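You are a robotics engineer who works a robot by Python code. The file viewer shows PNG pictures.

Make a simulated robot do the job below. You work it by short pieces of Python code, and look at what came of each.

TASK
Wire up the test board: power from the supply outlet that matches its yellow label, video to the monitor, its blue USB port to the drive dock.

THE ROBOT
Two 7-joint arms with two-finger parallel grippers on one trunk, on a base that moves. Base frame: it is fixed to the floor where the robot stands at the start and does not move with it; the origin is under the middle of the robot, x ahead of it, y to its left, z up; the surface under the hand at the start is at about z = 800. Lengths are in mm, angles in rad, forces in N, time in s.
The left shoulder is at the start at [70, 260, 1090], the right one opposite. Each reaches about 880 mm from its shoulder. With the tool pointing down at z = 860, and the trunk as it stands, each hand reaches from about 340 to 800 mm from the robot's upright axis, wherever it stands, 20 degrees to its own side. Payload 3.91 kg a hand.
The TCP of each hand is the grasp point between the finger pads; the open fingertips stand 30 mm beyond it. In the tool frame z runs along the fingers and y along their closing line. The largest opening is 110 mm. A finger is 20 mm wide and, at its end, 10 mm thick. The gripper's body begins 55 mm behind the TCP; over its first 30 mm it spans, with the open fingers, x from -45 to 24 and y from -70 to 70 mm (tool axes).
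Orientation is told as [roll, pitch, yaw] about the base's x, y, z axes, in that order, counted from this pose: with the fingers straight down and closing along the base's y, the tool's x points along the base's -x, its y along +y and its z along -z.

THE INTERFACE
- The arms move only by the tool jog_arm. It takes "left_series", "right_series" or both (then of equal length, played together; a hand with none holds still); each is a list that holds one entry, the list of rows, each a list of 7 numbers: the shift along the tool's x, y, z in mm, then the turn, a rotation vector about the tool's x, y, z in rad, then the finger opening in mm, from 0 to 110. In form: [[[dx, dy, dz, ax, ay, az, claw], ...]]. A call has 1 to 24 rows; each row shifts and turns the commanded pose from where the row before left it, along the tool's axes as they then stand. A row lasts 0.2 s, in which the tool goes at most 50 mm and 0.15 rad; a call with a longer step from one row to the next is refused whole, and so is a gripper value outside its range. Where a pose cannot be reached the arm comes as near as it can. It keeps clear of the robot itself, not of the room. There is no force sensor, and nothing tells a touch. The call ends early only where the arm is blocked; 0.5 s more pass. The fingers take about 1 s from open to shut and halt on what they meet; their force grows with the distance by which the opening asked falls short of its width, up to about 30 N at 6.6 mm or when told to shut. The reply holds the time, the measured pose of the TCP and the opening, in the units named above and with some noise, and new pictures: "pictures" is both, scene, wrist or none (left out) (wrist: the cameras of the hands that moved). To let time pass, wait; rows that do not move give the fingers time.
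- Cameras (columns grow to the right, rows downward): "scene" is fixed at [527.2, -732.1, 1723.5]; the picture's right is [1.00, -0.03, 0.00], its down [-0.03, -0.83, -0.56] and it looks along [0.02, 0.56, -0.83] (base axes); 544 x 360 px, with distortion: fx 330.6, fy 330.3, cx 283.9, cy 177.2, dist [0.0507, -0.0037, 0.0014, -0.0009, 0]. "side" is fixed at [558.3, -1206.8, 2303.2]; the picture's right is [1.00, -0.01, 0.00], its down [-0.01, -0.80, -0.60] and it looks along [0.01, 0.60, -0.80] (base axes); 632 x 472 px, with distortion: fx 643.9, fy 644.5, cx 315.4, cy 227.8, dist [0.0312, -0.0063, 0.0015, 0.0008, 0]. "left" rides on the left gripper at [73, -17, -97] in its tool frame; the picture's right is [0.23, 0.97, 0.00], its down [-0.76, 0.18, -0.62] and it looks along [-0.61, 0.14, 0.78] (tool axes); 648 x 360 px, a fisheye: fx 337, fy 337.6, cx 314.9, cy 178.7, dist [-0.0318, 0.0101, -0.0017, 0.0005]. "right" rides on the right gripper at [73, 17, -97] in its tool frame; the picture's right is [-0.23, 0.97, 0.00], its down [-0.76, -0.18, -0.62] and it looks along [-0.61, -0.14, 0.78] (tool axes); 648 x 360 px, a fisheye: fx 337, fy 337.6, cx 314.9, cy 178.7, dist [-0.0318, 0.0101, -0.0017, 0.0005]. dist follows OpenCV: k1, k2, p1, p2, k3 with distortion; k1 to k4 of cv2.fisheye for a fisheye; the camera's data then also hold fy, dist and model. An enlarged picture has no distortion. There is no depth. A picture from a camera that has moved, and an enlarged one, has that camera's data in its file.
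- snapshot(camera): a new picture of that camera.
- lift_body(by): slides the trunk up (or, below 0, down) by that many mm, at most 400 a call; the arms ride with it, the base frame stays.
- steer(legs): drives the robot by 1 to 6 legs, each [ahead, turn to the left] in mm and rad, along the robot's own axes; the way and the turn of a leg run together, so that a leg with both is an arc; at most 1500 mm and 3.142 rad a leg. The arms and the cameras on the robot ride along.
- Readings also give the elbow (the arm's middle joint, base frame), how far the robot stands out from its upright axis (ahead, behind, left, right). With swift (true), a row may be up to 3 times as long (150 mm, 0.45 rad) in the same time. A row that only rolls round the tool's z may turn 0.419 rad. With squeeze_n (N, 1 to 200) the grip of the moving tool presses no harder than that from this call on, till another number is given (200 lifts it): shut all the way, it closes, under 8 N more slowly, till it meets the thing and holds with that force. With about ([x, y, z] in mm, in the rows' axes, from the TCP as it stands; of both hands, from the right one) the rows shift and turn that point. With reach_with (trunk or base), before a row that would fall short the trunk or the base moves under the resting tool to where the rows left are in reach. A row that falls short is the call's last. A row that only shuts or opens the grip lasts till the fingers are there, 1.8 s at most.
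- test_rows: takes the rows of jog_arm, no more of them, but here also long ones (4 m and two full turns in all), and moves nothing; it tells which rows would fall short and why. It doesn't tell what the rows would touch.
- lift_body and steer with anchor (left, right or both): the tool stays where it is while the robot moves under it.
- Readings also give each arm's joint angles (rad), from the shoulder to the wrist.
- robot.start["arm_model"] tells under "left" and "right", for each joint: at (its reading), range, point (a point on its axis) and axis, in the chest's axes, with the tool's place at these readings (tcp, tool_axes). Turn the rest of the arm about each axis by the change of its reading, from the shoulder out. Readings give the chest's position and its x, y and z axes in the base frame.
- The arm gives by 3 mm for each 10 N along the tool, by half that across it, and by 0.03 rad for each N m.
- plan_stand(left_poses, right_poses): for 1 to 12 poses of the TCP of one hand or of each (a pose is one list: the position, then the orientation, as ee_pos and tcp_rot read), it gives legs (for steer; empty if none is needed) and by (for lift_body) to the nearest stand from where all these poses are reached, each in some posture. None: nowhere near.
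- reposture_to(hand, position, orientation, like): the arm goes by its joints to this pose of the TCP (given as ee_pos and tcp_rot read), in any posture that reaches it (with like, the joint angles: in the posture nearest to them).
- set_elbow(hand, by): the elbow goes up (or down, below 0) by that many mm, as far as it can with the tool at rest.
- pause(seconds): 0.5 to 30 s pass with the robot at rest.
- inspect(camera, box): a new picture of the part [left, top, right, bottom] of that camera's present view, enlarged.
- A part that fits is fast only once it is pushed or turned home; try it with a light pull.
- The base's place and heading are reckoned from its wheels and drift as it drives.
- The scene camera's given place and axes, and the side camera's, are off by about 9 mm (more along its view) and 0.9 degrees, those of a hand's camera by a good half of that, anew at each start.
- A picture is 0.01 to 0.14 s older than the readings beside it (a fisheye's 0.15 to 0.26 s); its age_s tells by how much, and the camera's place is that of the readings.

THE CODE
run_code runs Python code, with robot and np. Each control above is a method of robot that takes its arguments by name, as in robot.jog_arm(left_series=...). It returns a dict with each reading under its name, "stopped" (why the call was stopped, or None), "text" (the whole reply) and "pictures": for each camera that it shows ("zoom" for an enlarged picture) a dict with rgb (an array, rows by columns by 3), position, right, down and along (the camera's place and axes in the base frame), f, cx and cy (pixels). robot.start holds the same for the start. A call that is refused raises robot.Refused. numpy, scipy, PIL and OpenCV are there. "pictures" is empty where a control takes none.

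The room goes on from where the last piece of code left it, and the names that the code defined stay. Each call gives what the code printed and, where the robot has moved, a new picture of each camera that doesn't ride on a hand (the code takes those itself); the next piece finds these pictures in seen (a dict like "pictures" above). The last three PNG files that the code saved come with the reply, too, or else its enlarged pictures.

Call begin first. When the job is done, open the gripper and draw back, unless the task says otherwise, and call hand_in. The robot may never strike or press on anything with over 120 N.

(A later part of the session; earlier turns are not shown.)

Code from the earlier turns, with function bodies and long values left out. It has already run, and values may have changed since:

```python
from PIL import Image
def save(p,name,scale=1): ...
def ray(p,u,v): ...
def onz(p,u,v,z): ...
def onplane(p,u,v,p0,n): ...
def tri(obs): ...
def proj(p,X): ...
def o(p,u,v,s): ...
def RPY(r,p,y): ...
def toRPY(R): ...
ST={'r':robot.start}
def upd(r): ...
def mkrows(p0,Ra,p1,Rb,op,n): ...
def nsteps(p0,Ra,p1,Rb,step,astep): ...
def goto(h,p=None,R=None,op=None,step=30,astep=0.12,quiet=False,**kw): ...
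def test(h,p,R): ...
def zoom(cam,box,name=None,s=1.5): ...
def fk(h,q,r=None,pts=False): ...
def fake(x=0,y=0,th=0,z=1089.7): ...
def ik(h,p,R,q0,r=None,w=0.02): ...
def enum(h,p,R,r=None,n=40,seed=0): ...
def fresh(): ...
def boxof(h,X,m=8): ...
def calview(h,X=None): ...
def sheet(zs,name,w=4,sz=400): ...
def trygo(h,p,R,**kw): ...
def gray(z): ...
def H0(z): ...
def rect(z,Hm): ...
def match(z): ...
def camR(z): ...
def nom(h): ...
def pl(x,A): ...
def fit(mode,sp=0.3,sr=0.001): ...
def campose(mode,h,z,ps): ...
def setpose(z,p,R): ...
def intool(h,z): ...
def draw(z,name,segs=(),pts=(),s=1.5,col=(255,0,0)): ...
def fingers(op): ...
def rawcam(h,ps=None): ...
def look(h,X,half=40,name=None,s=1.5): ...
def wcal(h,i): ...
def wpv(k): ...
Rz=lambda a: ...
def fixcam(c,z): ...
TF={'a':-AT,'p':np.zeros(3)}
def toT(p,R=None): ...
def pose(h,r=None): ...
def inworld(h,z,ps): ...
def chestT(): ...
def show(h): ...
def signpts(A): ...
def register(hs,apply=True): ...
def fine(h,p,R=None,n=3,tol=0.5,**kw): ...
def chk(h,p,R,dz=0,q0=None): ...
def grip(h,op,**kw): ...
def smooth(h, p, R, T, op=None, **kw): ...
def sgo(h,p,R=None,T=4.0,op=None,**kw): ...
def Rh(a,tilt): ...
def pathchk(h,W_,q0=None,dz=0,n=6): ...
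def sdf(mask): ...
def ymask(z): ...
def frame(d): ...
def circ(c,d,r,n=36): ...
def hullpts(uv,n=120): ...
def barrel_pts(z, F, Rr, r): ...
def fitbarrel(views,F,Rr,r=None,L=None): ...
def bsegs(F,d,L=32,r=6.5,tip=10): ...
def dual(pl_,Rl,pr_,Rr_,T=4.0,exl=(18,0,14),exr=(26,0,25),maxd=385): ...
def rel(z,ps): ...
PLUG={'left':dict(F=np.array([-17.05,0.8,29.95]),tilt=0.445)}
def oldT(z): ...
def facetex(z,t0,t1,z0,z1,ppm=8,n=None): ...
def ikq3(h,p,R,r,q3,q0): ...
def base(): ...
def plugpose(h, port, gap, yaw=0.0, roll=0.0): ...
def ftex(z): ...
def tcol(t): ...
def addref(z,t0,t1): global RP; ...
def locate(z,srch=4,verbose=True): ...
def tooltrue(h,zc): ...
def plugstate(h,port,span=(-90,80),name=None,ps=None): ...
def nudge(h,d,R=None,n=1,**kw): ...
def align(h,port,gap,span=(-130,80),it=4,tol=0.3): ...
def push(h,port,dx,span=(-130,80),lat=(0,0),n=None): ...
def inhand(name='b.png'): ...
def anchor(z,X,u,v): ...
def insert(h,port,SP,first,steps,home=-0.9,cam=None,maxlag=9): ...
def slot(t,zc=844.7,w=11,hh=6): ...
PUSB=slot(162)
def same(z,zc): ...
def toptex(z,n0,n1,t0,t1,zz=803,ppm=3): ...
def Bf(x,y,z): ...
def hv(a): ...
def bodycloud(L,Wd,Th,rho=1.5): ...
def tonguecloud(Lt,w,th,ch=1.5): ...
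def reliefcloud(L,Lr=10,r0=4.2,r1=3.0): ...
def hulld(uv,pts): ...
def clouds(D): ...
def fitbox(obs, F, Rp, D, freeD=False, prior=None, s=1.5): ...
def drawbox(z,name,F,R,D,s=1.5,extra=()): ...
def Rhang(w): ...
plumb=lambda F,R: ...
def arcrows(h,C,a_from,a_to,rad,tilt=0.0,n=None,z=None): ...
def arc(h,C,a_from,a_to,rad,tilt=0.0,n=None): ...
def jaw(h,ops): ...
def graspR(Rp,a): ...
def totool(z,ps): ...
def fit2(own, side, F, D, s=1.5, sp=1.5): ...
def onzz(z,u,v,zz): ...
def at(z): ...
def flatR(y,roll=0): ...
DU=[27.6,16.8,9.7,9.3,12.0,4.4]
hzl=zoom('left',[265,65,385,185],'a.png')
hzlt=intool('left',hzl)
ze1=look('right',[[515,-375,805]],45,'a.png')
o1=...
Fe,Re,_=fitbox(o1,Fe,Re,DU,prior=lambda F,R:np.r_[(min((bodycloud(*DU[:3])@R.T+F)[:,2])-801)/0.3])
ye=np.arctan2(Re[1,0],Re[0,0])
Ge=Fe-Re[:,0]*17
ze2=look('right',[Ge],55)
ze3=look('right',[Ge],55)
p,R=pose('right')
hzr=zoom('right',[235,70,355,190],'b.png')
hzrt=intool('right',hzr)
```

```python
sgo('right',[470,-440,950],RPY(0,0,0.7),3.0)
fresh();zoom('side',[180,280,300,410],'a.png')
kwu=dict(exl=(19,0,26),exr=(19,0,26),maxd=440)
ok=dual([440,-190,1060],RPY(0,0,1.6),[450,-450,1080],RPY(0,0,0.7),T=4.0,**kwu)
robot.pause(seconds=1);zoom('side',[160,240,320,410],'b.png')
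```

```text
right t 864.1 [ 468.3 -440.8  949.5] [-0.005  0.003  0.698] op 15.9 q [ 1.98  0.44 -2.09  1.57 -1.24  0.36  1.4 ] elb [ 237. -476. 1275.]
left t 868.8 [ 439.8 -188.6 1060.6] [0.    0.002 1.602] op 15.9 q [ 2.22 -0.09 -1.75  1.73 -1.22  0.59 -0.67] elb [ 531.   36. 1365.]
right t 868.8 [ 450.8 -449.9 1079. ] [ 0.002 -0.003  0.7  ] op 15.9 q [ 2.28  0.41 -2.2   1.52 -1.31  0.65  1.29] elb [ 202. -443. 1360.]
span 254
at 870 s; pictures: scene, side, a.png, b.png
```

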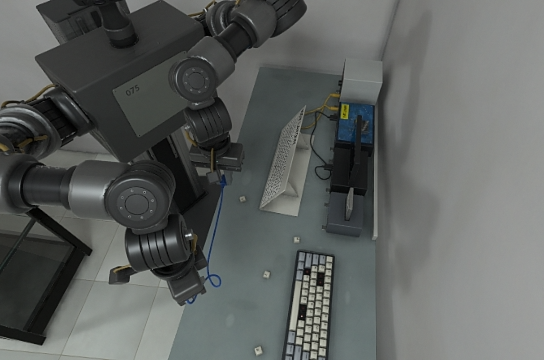

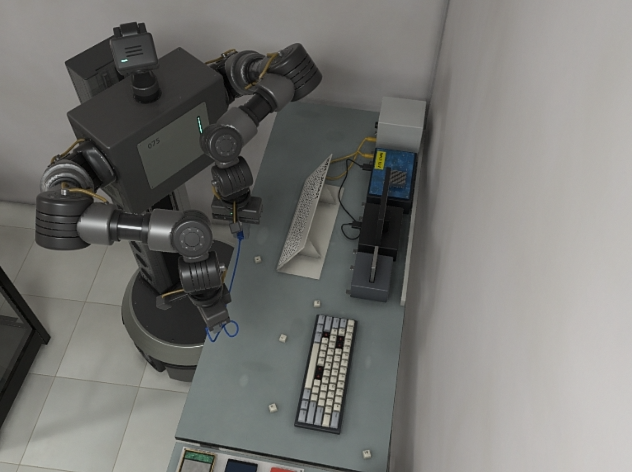

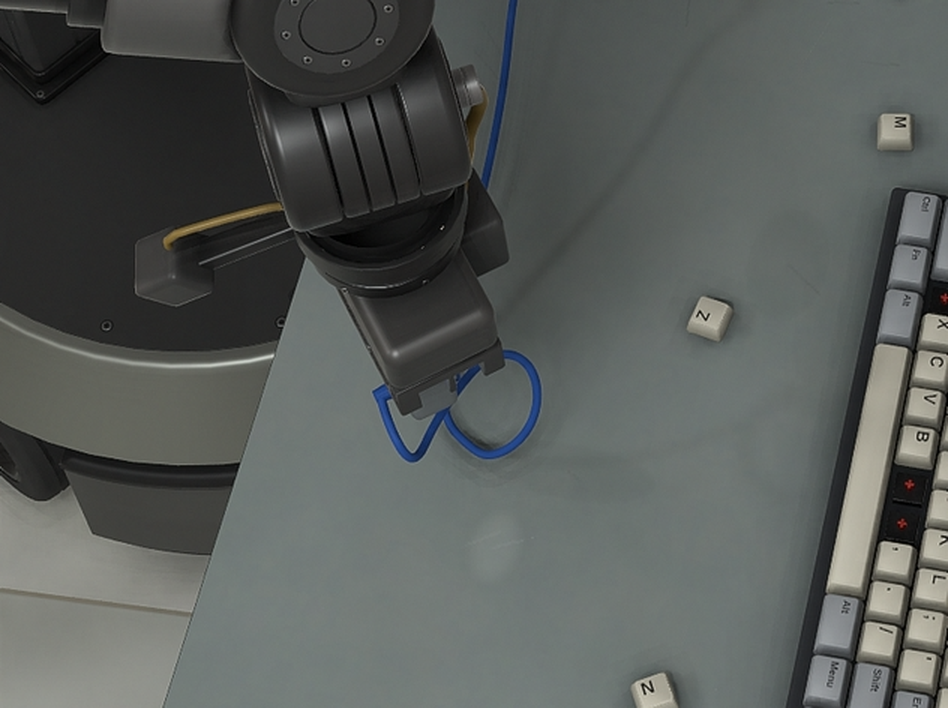

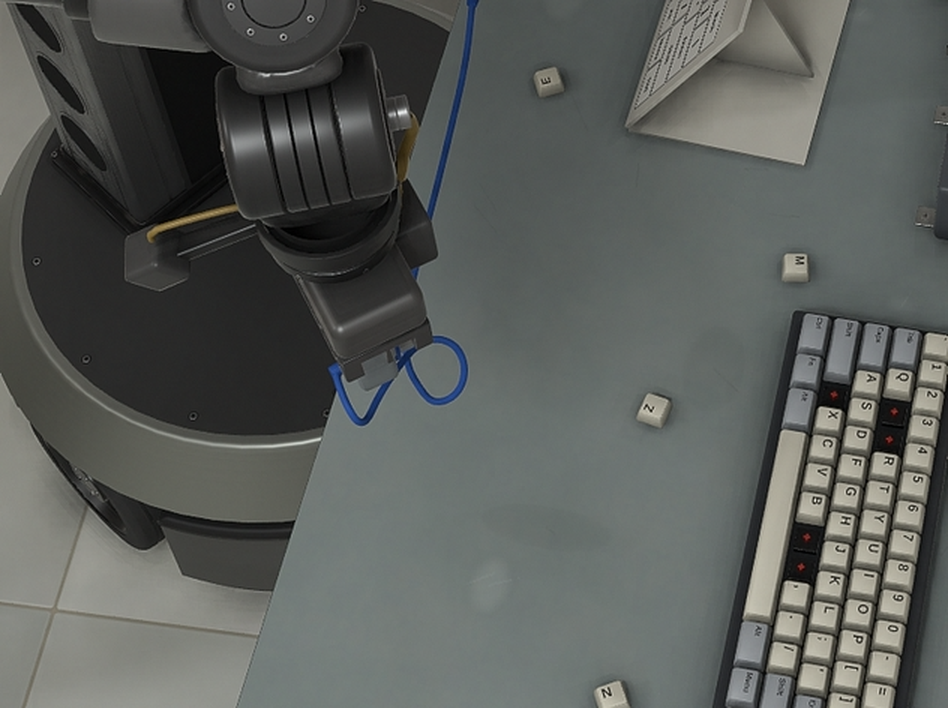

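```python
upd(robot.lift_body(by=120));robot.pause(seconds=2);fresh()
zoom('side',[160,180,320,380],'a.png')
ok=dual([470,-110,1190],RPY(0,0,1.6),[450,-440,1200],RPY(0,0,0.0),T=4.0,**kwu)
robot.pause(seconds=2);fresh()
zoom('side',[160,180,320,380],'b.png');save(robot.snapshot(camera='right')['pictures']['right'],'c.png',1.5)
```

```text
left t 878.6 [ 469.1 -110.7 1192.9] [ 0.    -0.005  1.603] op 15.9 q [ 2.25  0.13 -1.72  1.99 -1.22  0.59 -0.62] elb [ 572.  109. 1496.]
right t 878.6 [ 450.7 -441.4 1199.5] [ 0.004 -0.001  0.   ] op 15.9 q [ 2.29  0.41 -2.21  1.56 -1.27  0.66  2.04] elb [ 202. -438. 1486.]
span 314
at 881 s; pictures: scene, side, a.png, b.png, c.png
```

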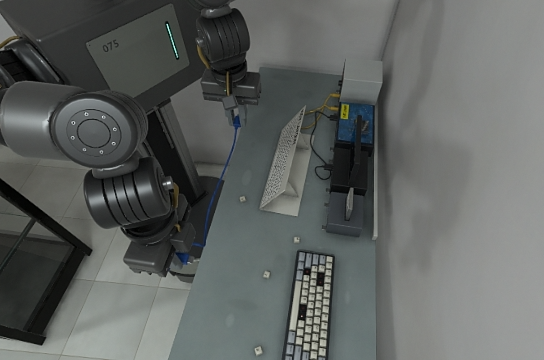

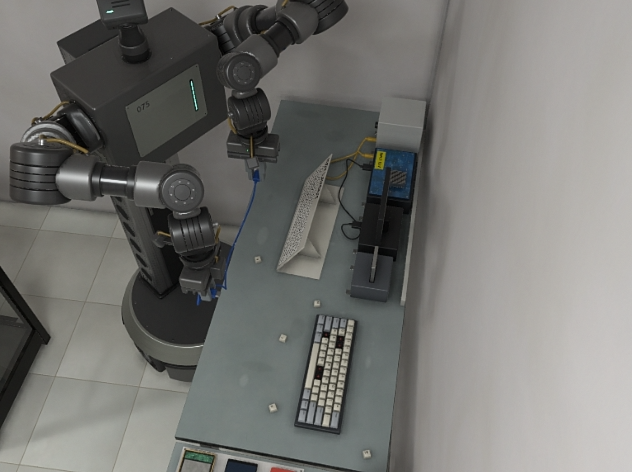

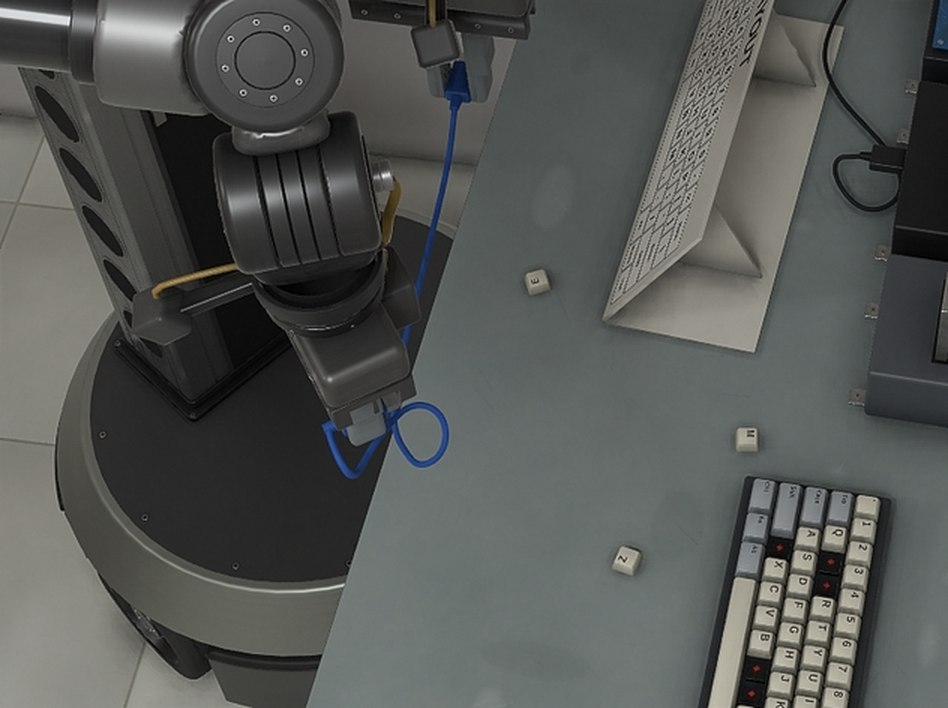

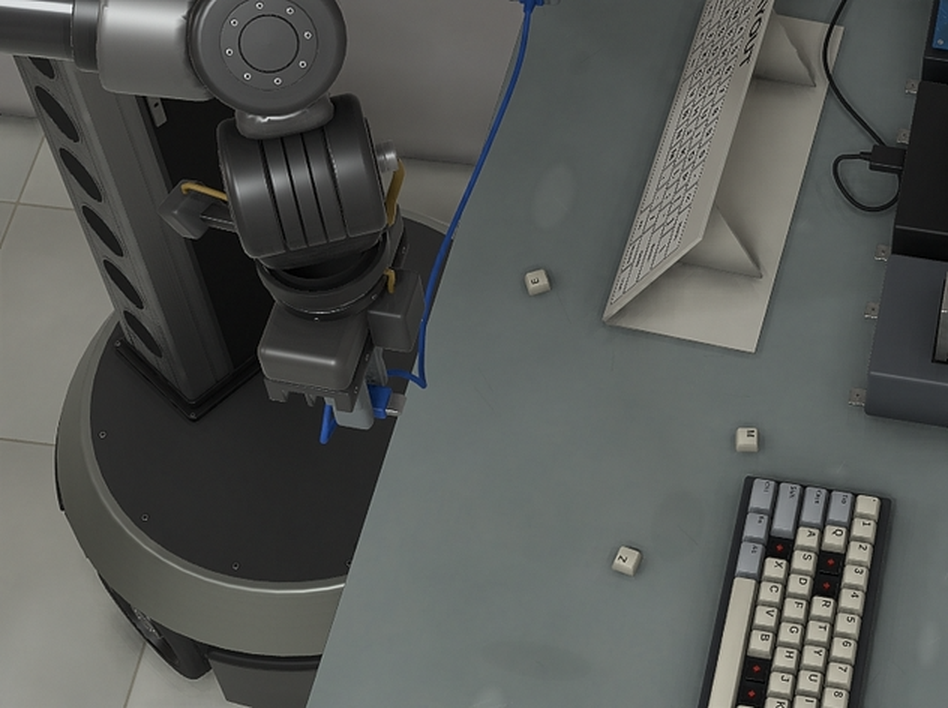

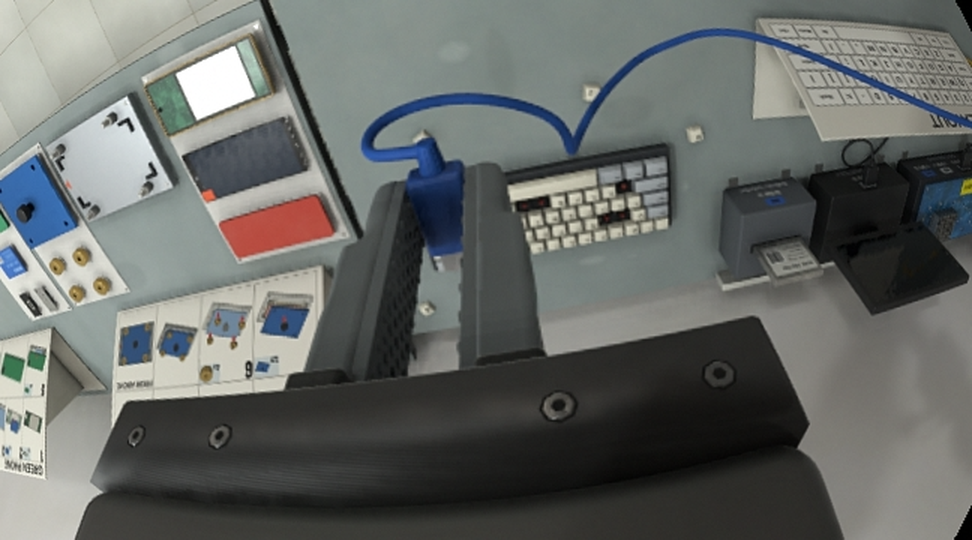

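```python
def views(tag=''):
    robot.pause(seconds=1.5);fresh()
    return [robot.snapshot(camera='right')['pictures']['right'],robot.snapshot(camera='left')['pictures']['left']]
def stack(L,name):
    Image.fromarray(np.vstack([np.hstack([a['rgb'] for a in row]) for row in L])).save(name)
L=[views()]
ok=dual([480,-110,1190],RPY(0,0,3.0),[450,-440,1200],RPY(0,0,0.0),T=4.0,**kwu)
L.append(views());zoom('side',[160,140,320,340],'b.png')
stack(L,'a.png')
```

```text
left t 887.5 [ 479.9 -110.  1188. ] [0.004 0.007 2.999] op 15.9 q [ 2.25  0.14 -1.75  1.99 -1.2   0.57  0.75] elb [ 578.  116. 1496.]
right t 887.5 [ 450.3 -439.4 1200. ] [0.001 0.002 0.   ] op 15.9 q [ 2.29  0.4  -2.21  1.56 -1.28  0.66  2.04] elb [ 203. -440. 1486.]
span 334
at 889 s; pictures: scene, side, b.png, a.png
```

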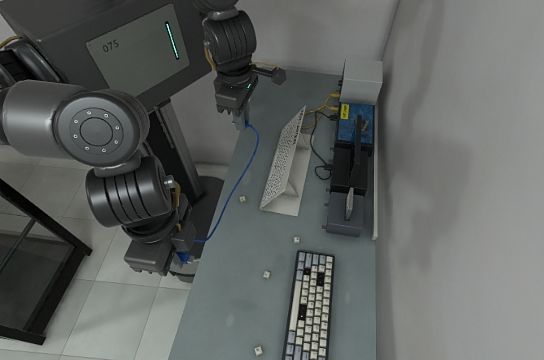

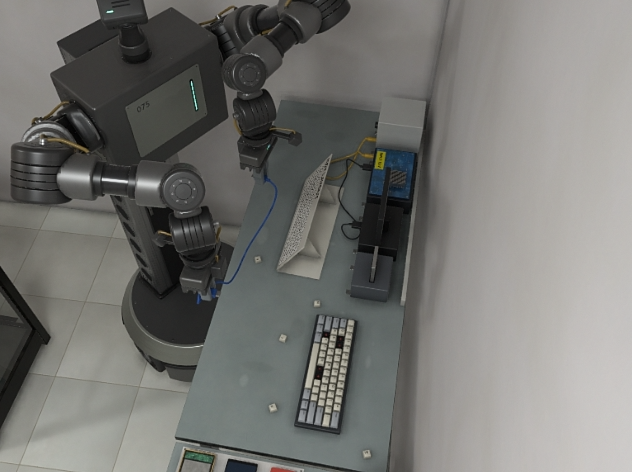

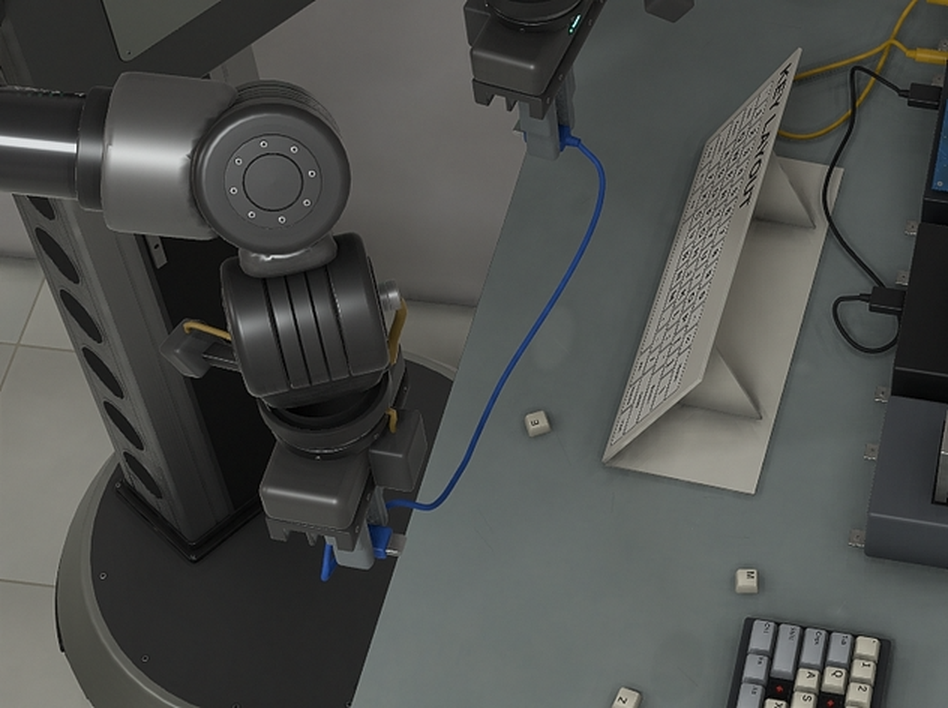

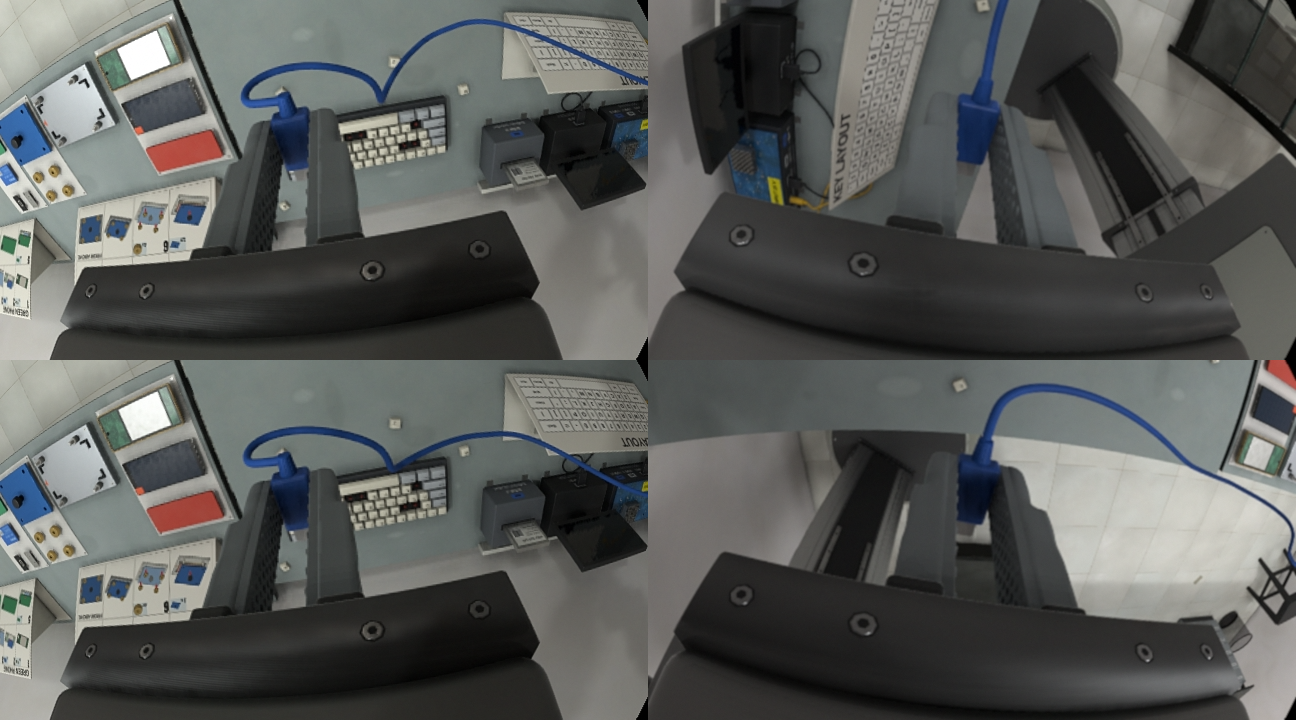

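```python
ok=dual(Bf(510,120,1210),RPY(0,0,4.1),Bf(520,-200,1210),RPY(0,0,0.0),T=4.0,**kwu)
L=[views()]
if ok: ok=dual(Bf(520,150,1210),RPY(0,0,5.0),Bf(520,-170,1210),RPY(0,0,-0.05),T=4.0,**kwu)
L.append(views());zoom('side',[160,100,360,330],'b.png')
stack(L,'a.png')
```

```text
left t 893.7 [ 608.7 -102.3 1210.5] [-0.004 -0.    -2.184] op 15.9 q [ 2.28  0.22 -1.99  1.68 -1.26  0.67  1.36] elb [ 591.  146. 1502.]
right t 893.7 [ 443.  -373.9 1212.1] [-0.001  0.002  0.   ] op 15.9 q [ 2.33  0.38 -2.09  1.73 -1.26  0.65  2.26] elb [ 200. -425. 1500.]
span 349
left t 900.2 [ 631.9  -79.4 1208.8] [ 0.     0.    -1.285] op 15.9 q [ 2.29  0.28 -2.04  1.69 -1.26  0.66  2.2 ] elb [ 598.  170. 1497.]
right t 900.2 [ 460.7 -350.8 1208.9] [ 0.003 -0.002 -0.051] op 15.9 q [ 2.3   0.33 -2.05  1.7  -1.26  0.65  2.36] elb [ 220. -417. 1497.]
span 342
at 902 s; pictures: scene, side, b.png, a.png
```

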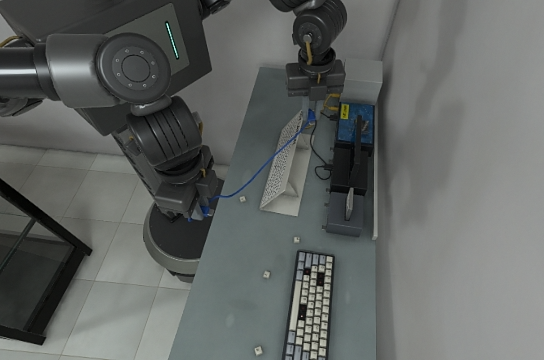

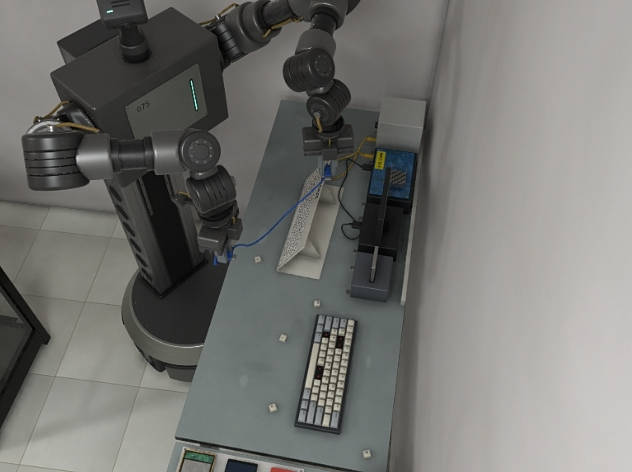

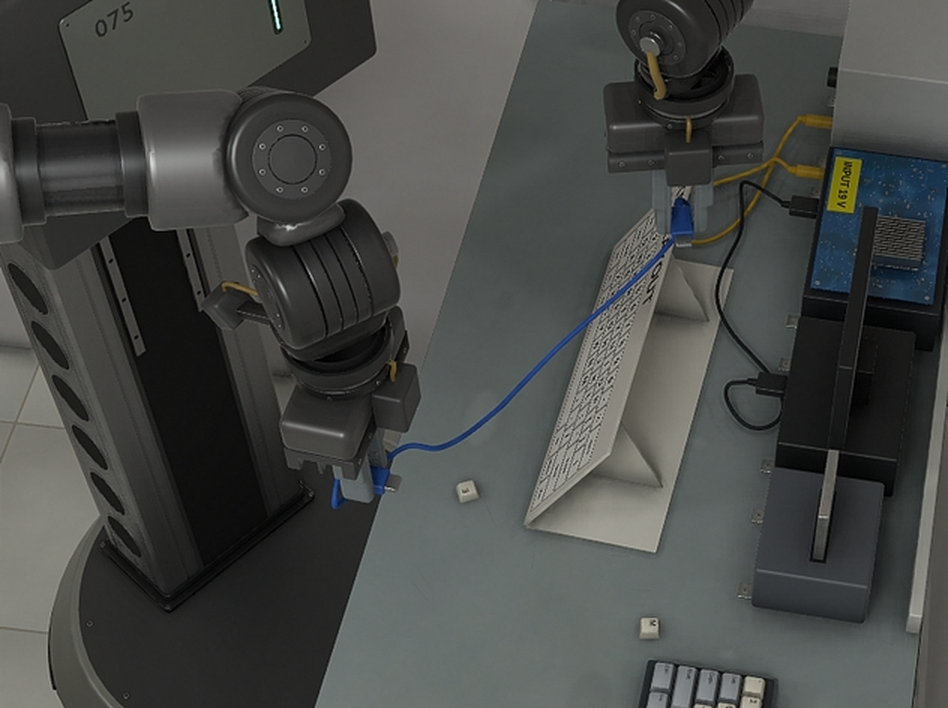

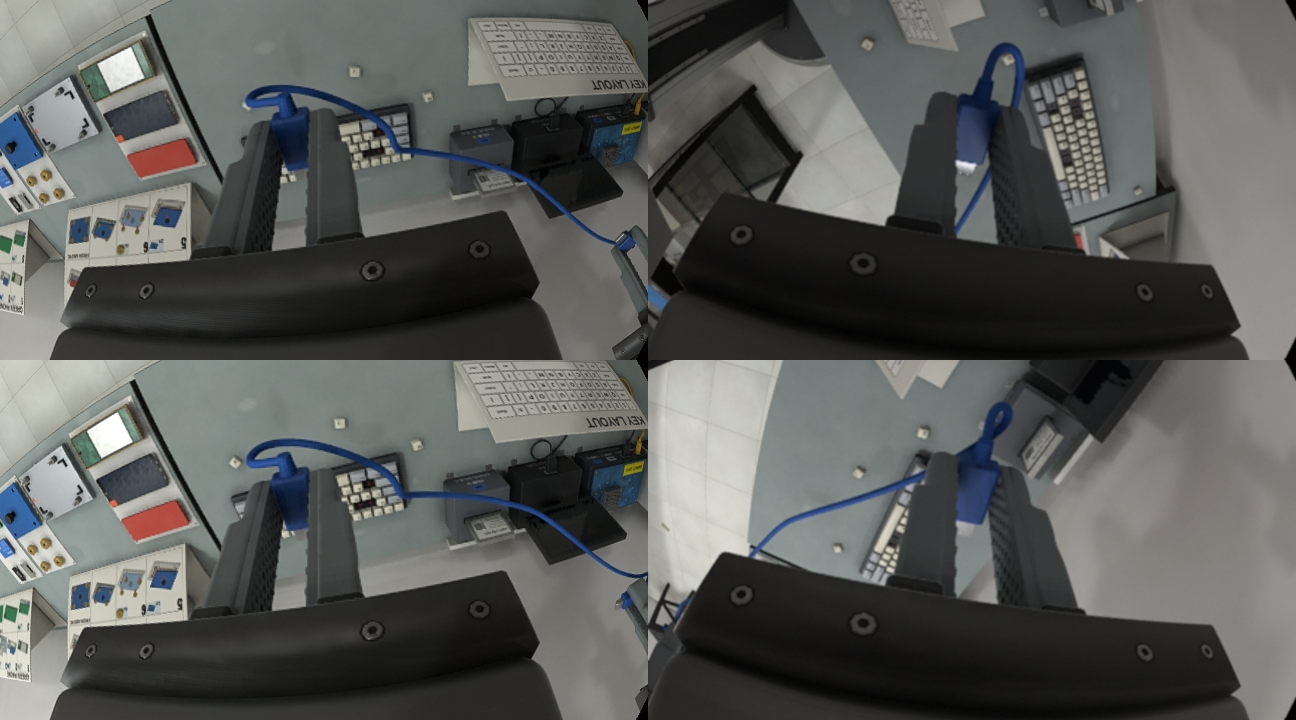

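```python
r=upd(robot.steer(legs=[[0,0.575]]));robot.pause(seconds=1.5);fresh()
b=base();HA=b[3];BB=b[:2].copy();print(b);show('left');show('right')
ok=dual([545,205,1160],RPY(0,0,-.65),[540,-100,1160],RPY(0,0,.55),T=3.0,**kwu)
robot.pause(seconds=1.5)
x=register(['left','right']);print(TF)
x=register(['left','right'],apply=False)
hzl2=zoom('left',[265,65,385,185]);hzr2=zoom('right',[235,70,355,190]);sheet([hzl,hzl2,hzr,hzr2],'a.png',2,600)
L=[views()];stack(L,'b.png')
```

```text
[ 114.632   75.863 1263.6     -0.006]
left t 906.4 [ 634.1  221.1 1209.6] [ 0.     0.003 -0.714] op 15.9 q [ 2.29  0.28 -2.04  1.69 -1.26  0.66  2.21] elb [ 474.  410. 1500.]
right t 906.4 [ 634.3  -99.6 1208.3] [ 0.003 -0.002  0.512] op 15.9 q [ 2.3   0.33 -2.05  1.7  -1.26  0.65  2.36] elb [ 466. -282. 1499.]
left t 909.8 [ 546.5  204.9 1158.1] [ 0.004  0.003 -0.647] op 15.9 q [ 2.26  0.34 -1.93  2.1  -1.15  0.5   2.68] elb [ 474.  433. 1487.]
right t 909.8 [ 538.8  -98.  1160.5] [-0.     0.002  0.549] op 15.9 q [ 2.28  0.44 -1.96  2.16 -1.15  0.5   2.71] elb [ 455. -322. 1487.]
span 326
seen sign offset [ 0.084  0.41  -0.257 -0.001] rms px 0.6002864774278904 [226, 268]
{'a': np.float64(0.19741504158865053), 'p': array([3.   , 0.583, 0.   ])}
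seen sign offset [-0.    -0.025 -0.191  0.   ] rms px 0.5922354549985411 [231, 267]
at 914 s; pictures: scene, side, a.png, b.png
```

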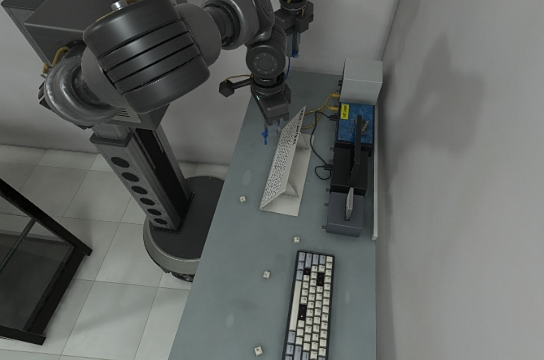

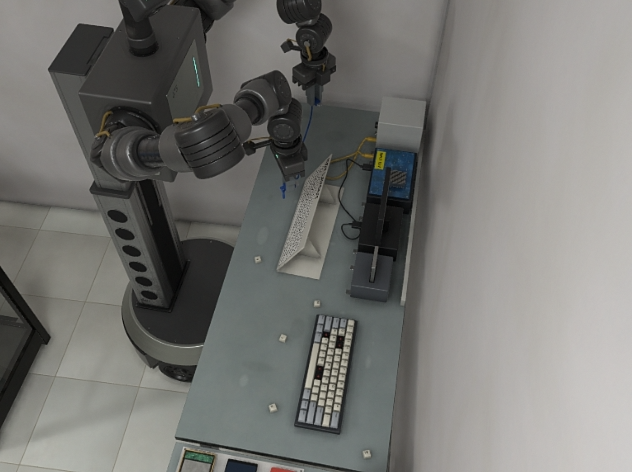

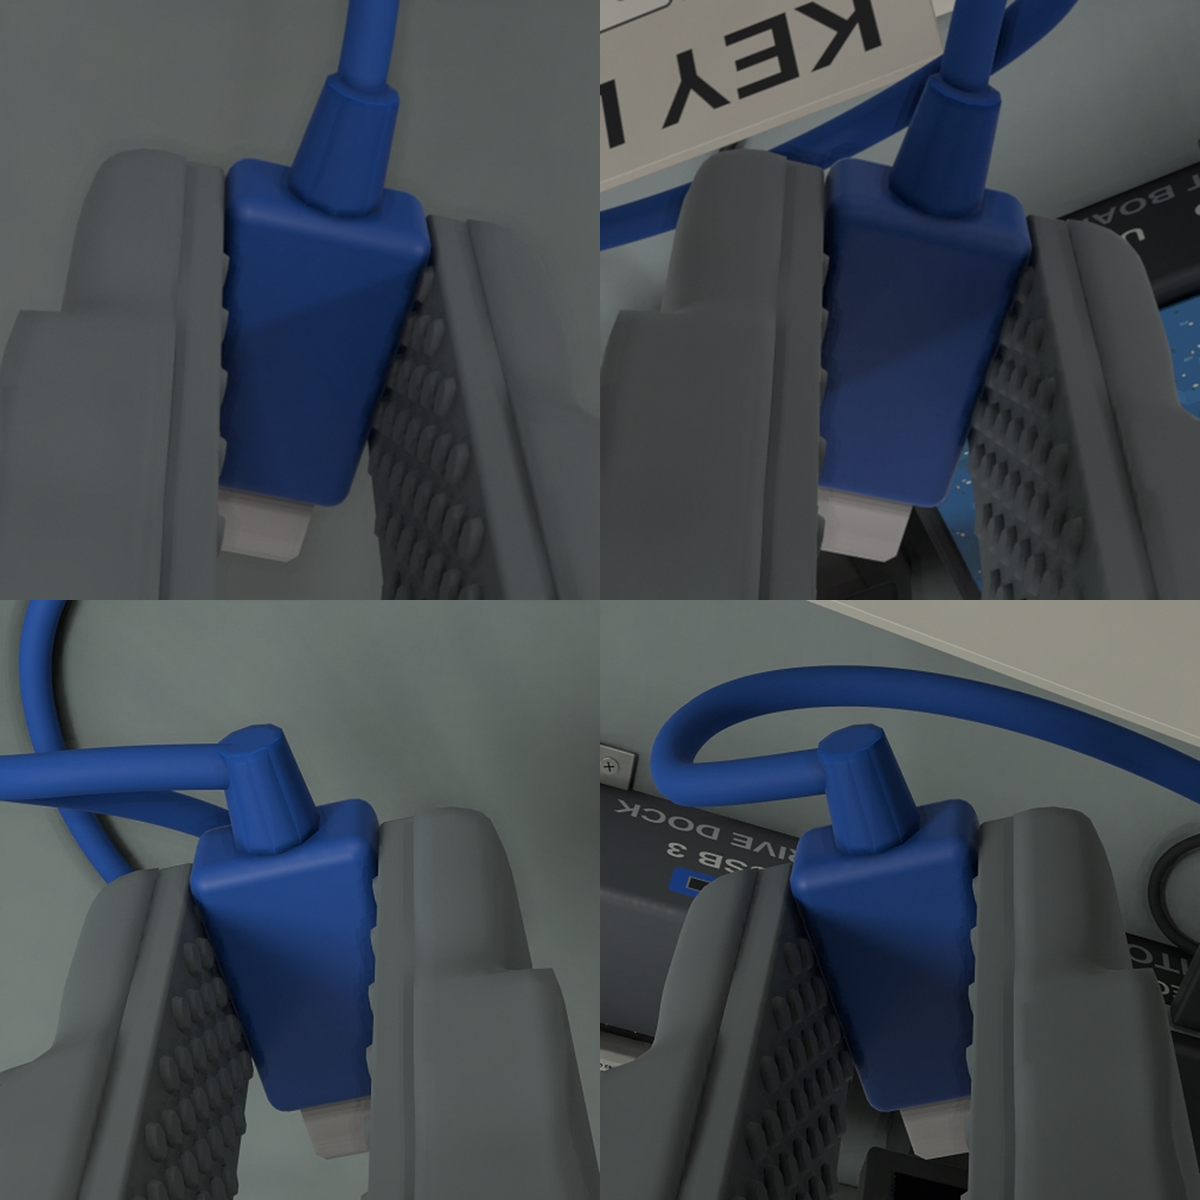

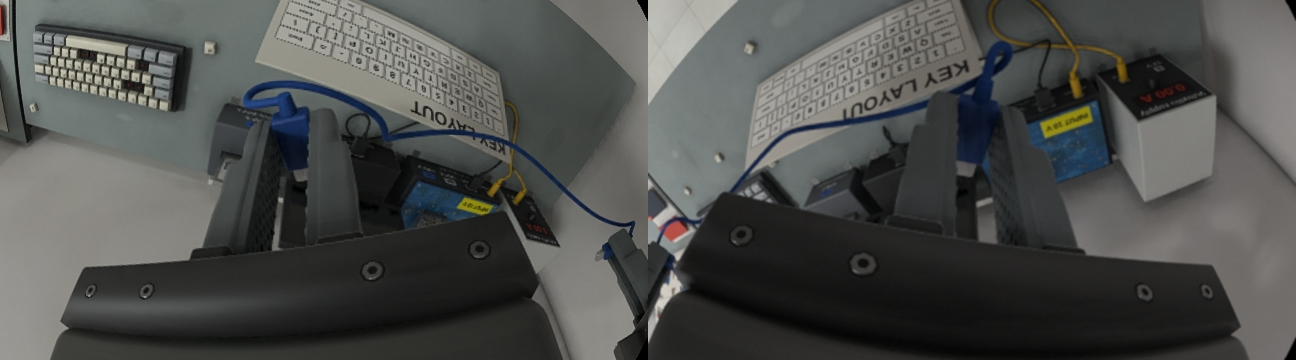

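```python
ownL=[(hzlt,'b',[(400,257),(440,264),(465,270),(630,306),(665,315),(684,335),(696,395),(690,425),(600,700),(566,800),(540,820),(450,805),(370,791),(372,275)]),
      (hzlt,'t',[(507,828),(495,865),(484,898),(466,909),(415,900),(365,891)])]
ownR=[(hzrt,'b',[(345,370),(370,365),(520,335),(580,322),(604,338),(322,388),(309,450),(315,480),(410,750),(438,815),(458,827),(520,817),(590,804)]),
      (hzrt,'t',[(488,830),(500,865),(512,898),(530,906),(585,896)])]
FL,RL,_=fit2(ownL,[],np.array([-17,0,26.]),DU)
FR,RR,_=fit2(ownR,[],np.array([-17,0,26.]),DU)
drawbox(hzlt,'a.png',FL,RL,DU);drawbox(hzrt,'b.png',FR,RR,DU)
PLUG['left']=dict(F=FL.copy(),tilt=0.0);PLUG['right']=dict(F=FR.copy(),tilt=0.0)
ok=dual([680,175,1160],RPY(0,0,-.15),[680,-115,1160],RPY(0,0,.15),T=4.4,**kwu)
upd(robot.lift_body(by=-118));robot.pause(seconds=1.5);fresh();show('left');show('right');print(base())
zoom('scene',[260,90,400,250],'c.png')
```

```text
F [-17.06   0.67  25.83] dir [-1.     0.002 -0.013] wide [ 0.002  1.    -0.002] off [0. 0. 0.] rms 0.047 sd [0.246 0.099 0.378 0.011 0.011 0.003]
F [-16.45  -0.01  27.41] dir [-1.     0.005 -0.01 ] wide [ 0.005  1.    -0.006] off [0. 0. 0.] rms 0.061 sd [0.29  0.118 0.406 0.012 0.012 0.004]
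left t 919.5 [ 677.7  174.  1161.1] [-0.007 -0.001 -0.156] op 15.9 q [ 2.15  0.13 -2.06  1.47 -1.23  0.61  2.72] elb [ 507.  355. 1459.]
right t 919.5 [ 681.3 -115.8 1160.3] [ 0.004 -0.003  0.15 ] op 15.9 q [ 2.17  0.31 -2.11  1.55 -1.24  0.58  2.59] elb [ 494. -275. 1458.]
span 296
left t 923.5 [ 678.3  174.8 1042.8] [-0.007 -0.001 -0.156] op 15.9 q [ 2.15  0.14 -2.06  1.47 -1.23  0.61  2.72] elb [ 509.  357. 1344.]
right t 923.5 [ 681.3 -115.9 1042.4] [ 0.004 -0.003  0.15 ] op 15.9 q [ 2.18  0.3  -2.13  1.55 -1.23  0.58  2.6 ] elb [ 496. -274. 1346.]
[ 113.725   74.129 1146.8     -0.005]
at 924 s; pictures: scene, side, a.png, b.png, c.png
```

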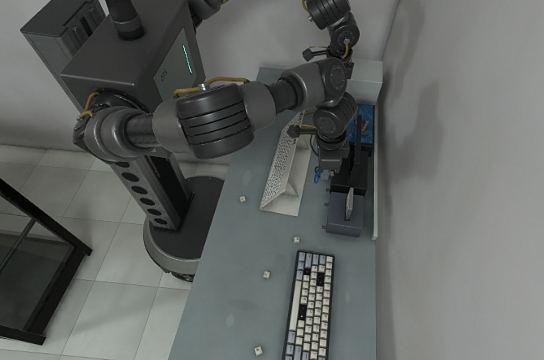

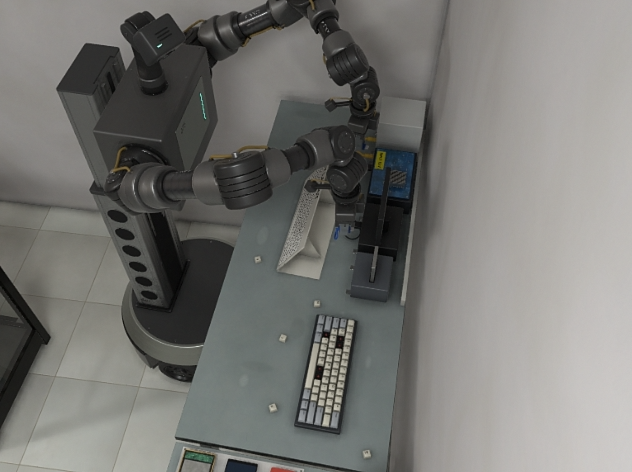

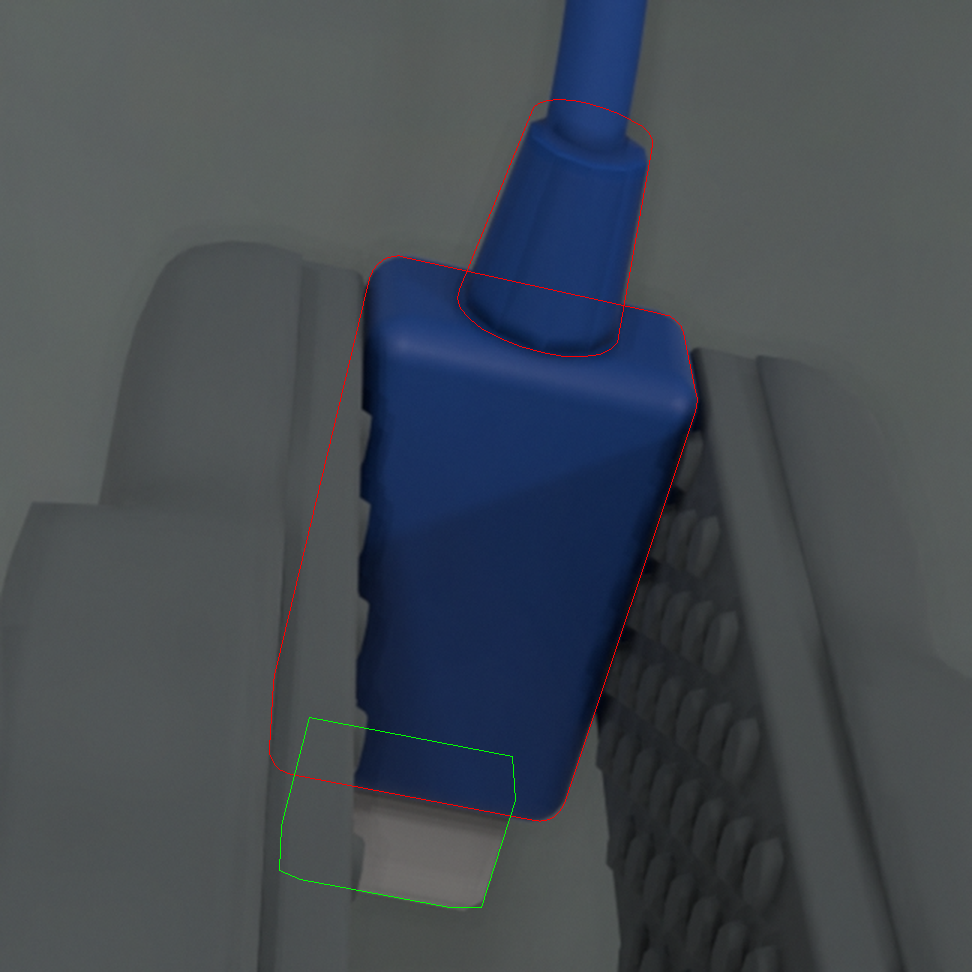

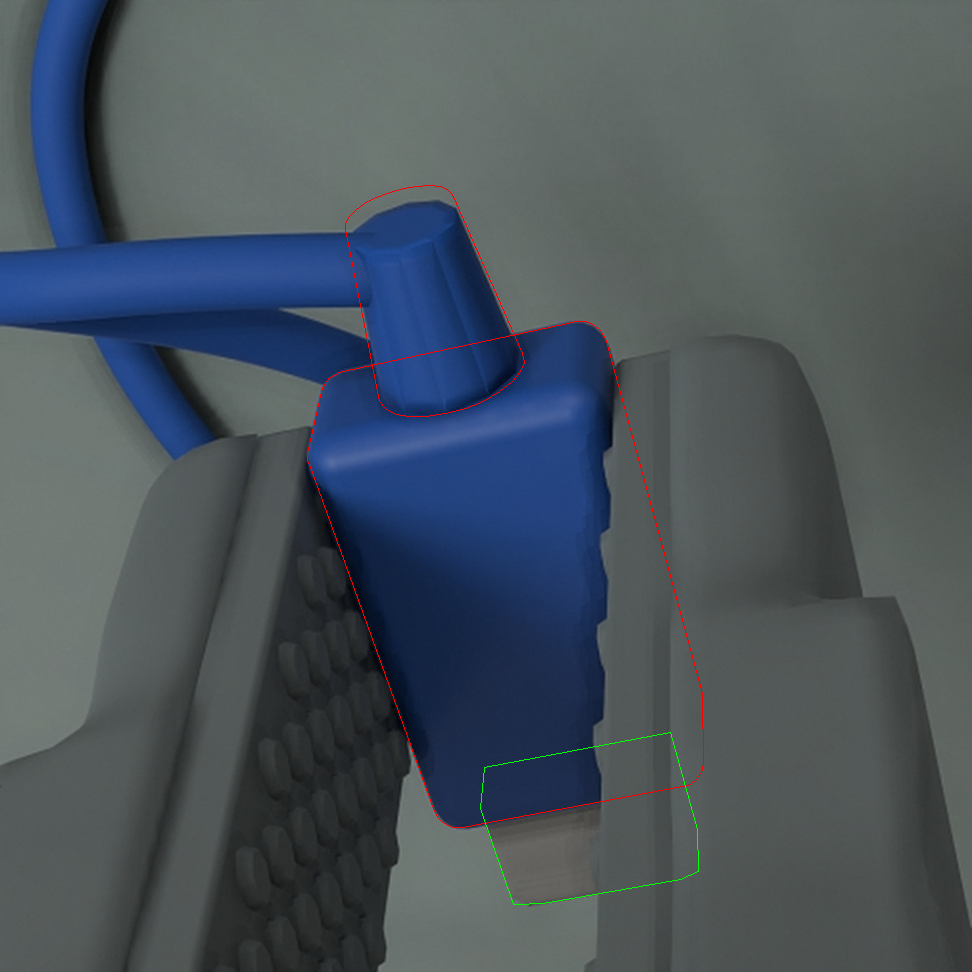

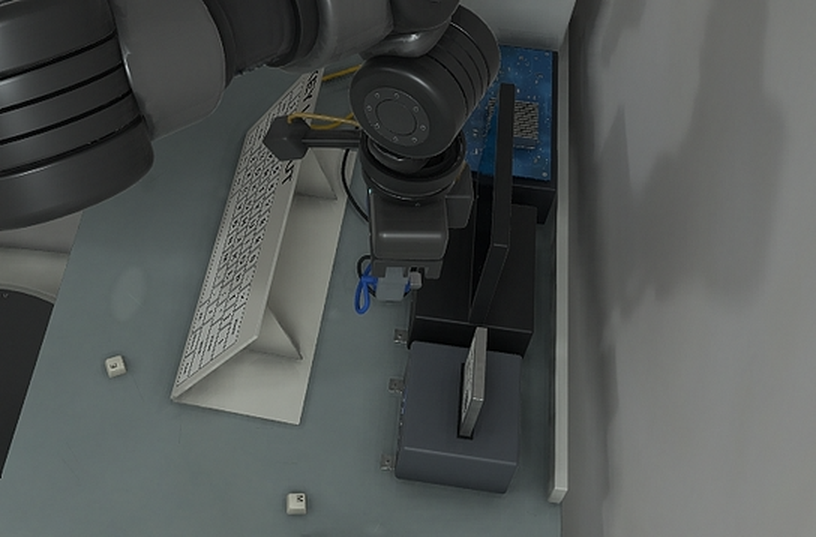

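```python
ok=dual([664,165,965],RPY(0,0,-.05),[664,-95,975],RPY(0,0,.2),T=3.0,**kwu)
L=[views()];stack(L,'a.png');zoom('side',[280,140,420,290],'b.png')
```

```text
left t 926.6 [664.1 165.1 965.3] [ 0.008  0.002 -0.051] op 15.9 q [ 2.    0.15 -2.02  1.56 -1.2   0.43  2.92] elb [ 536.  361. 1292.]
right t 926.6 [664.5 -95.2 973.5] [ 0.001 -0.001  0.203] op 15.9 q [ 2.06  0.31 -2.09  1.66 -1.17  0.42  2.68] elb [ 514. -277. 1306.]
span 265
at 929 s; pictures: scene, side, a.png, b.png
```

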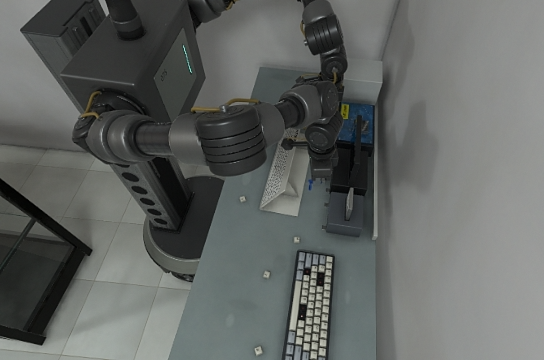

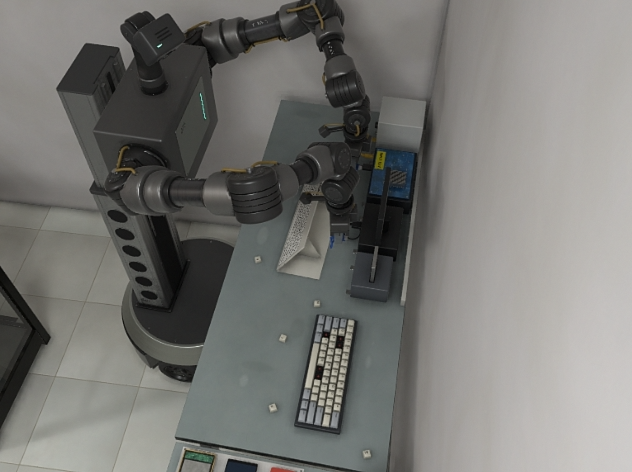

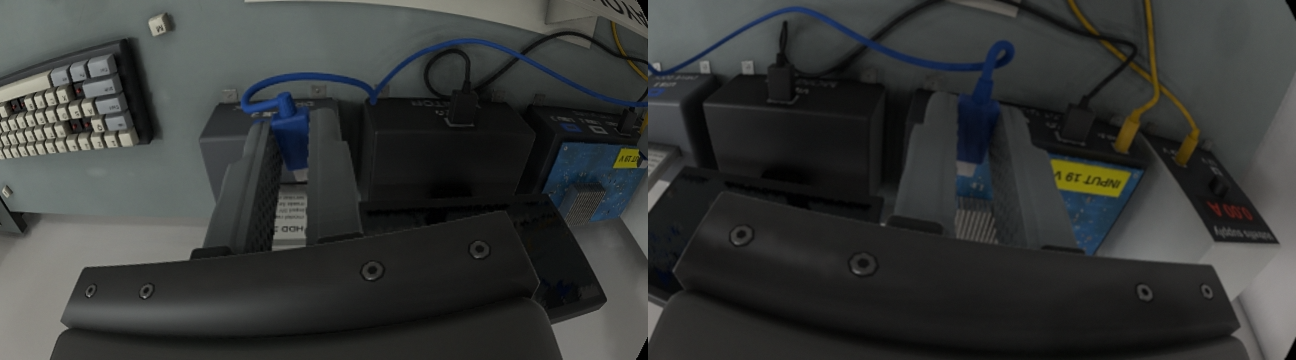

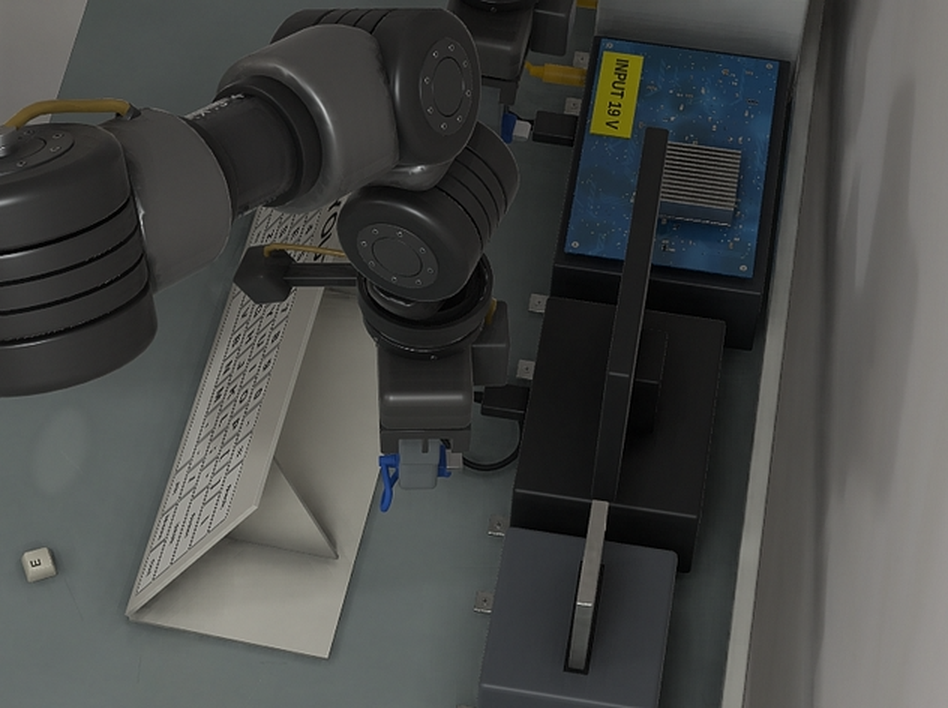

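```python
ok=dual([676,162,893],RPY(0,0,-.02),[674,-75,925],RPY(0,0,.3),T=3.2,**kwu)
SPu=(-130,110)
robot.pause(seconds=1);fresh()
st=plugstate('left',PUSB,SPu,'b.png')
print(test('left',*plugpose('left',PUSB,19)))
L=[views()];stack(L,'a.png')
```

```text
left t 932.1 [676.  162.  894.1] [ 0.    -0.005 -0.014] op 15.9 q [ 1.85  0.13 -2.04  1.5  -1.16  0.3   2.93] elb [ 555.  353. 1238.]
right t 932.1 [674.2 -74.6 927. ] [-0.005  0.004  0.302] op 15.9 q [ 1.97  0.24 -2.13  1.6  -1.11  0.37  2.6 ] elb [ 534. -251. 1273.]
span 245
locate: n 9 t span 31.0 66.0 corr [ 1.001 -0.144 -0.798] [ 0.236 -0.082 -0.289] med px 0.05
front-port [-20.86   0.01  22.78] tip lateral [-0.13 22.84] dir yaw/pitch [-0.016  0.006] roll 0.001 | true-read [ 0.51 -0.42 -1.22]
every row is in reach
at 936 s; pictures: scene, side, b.png, a.png
```

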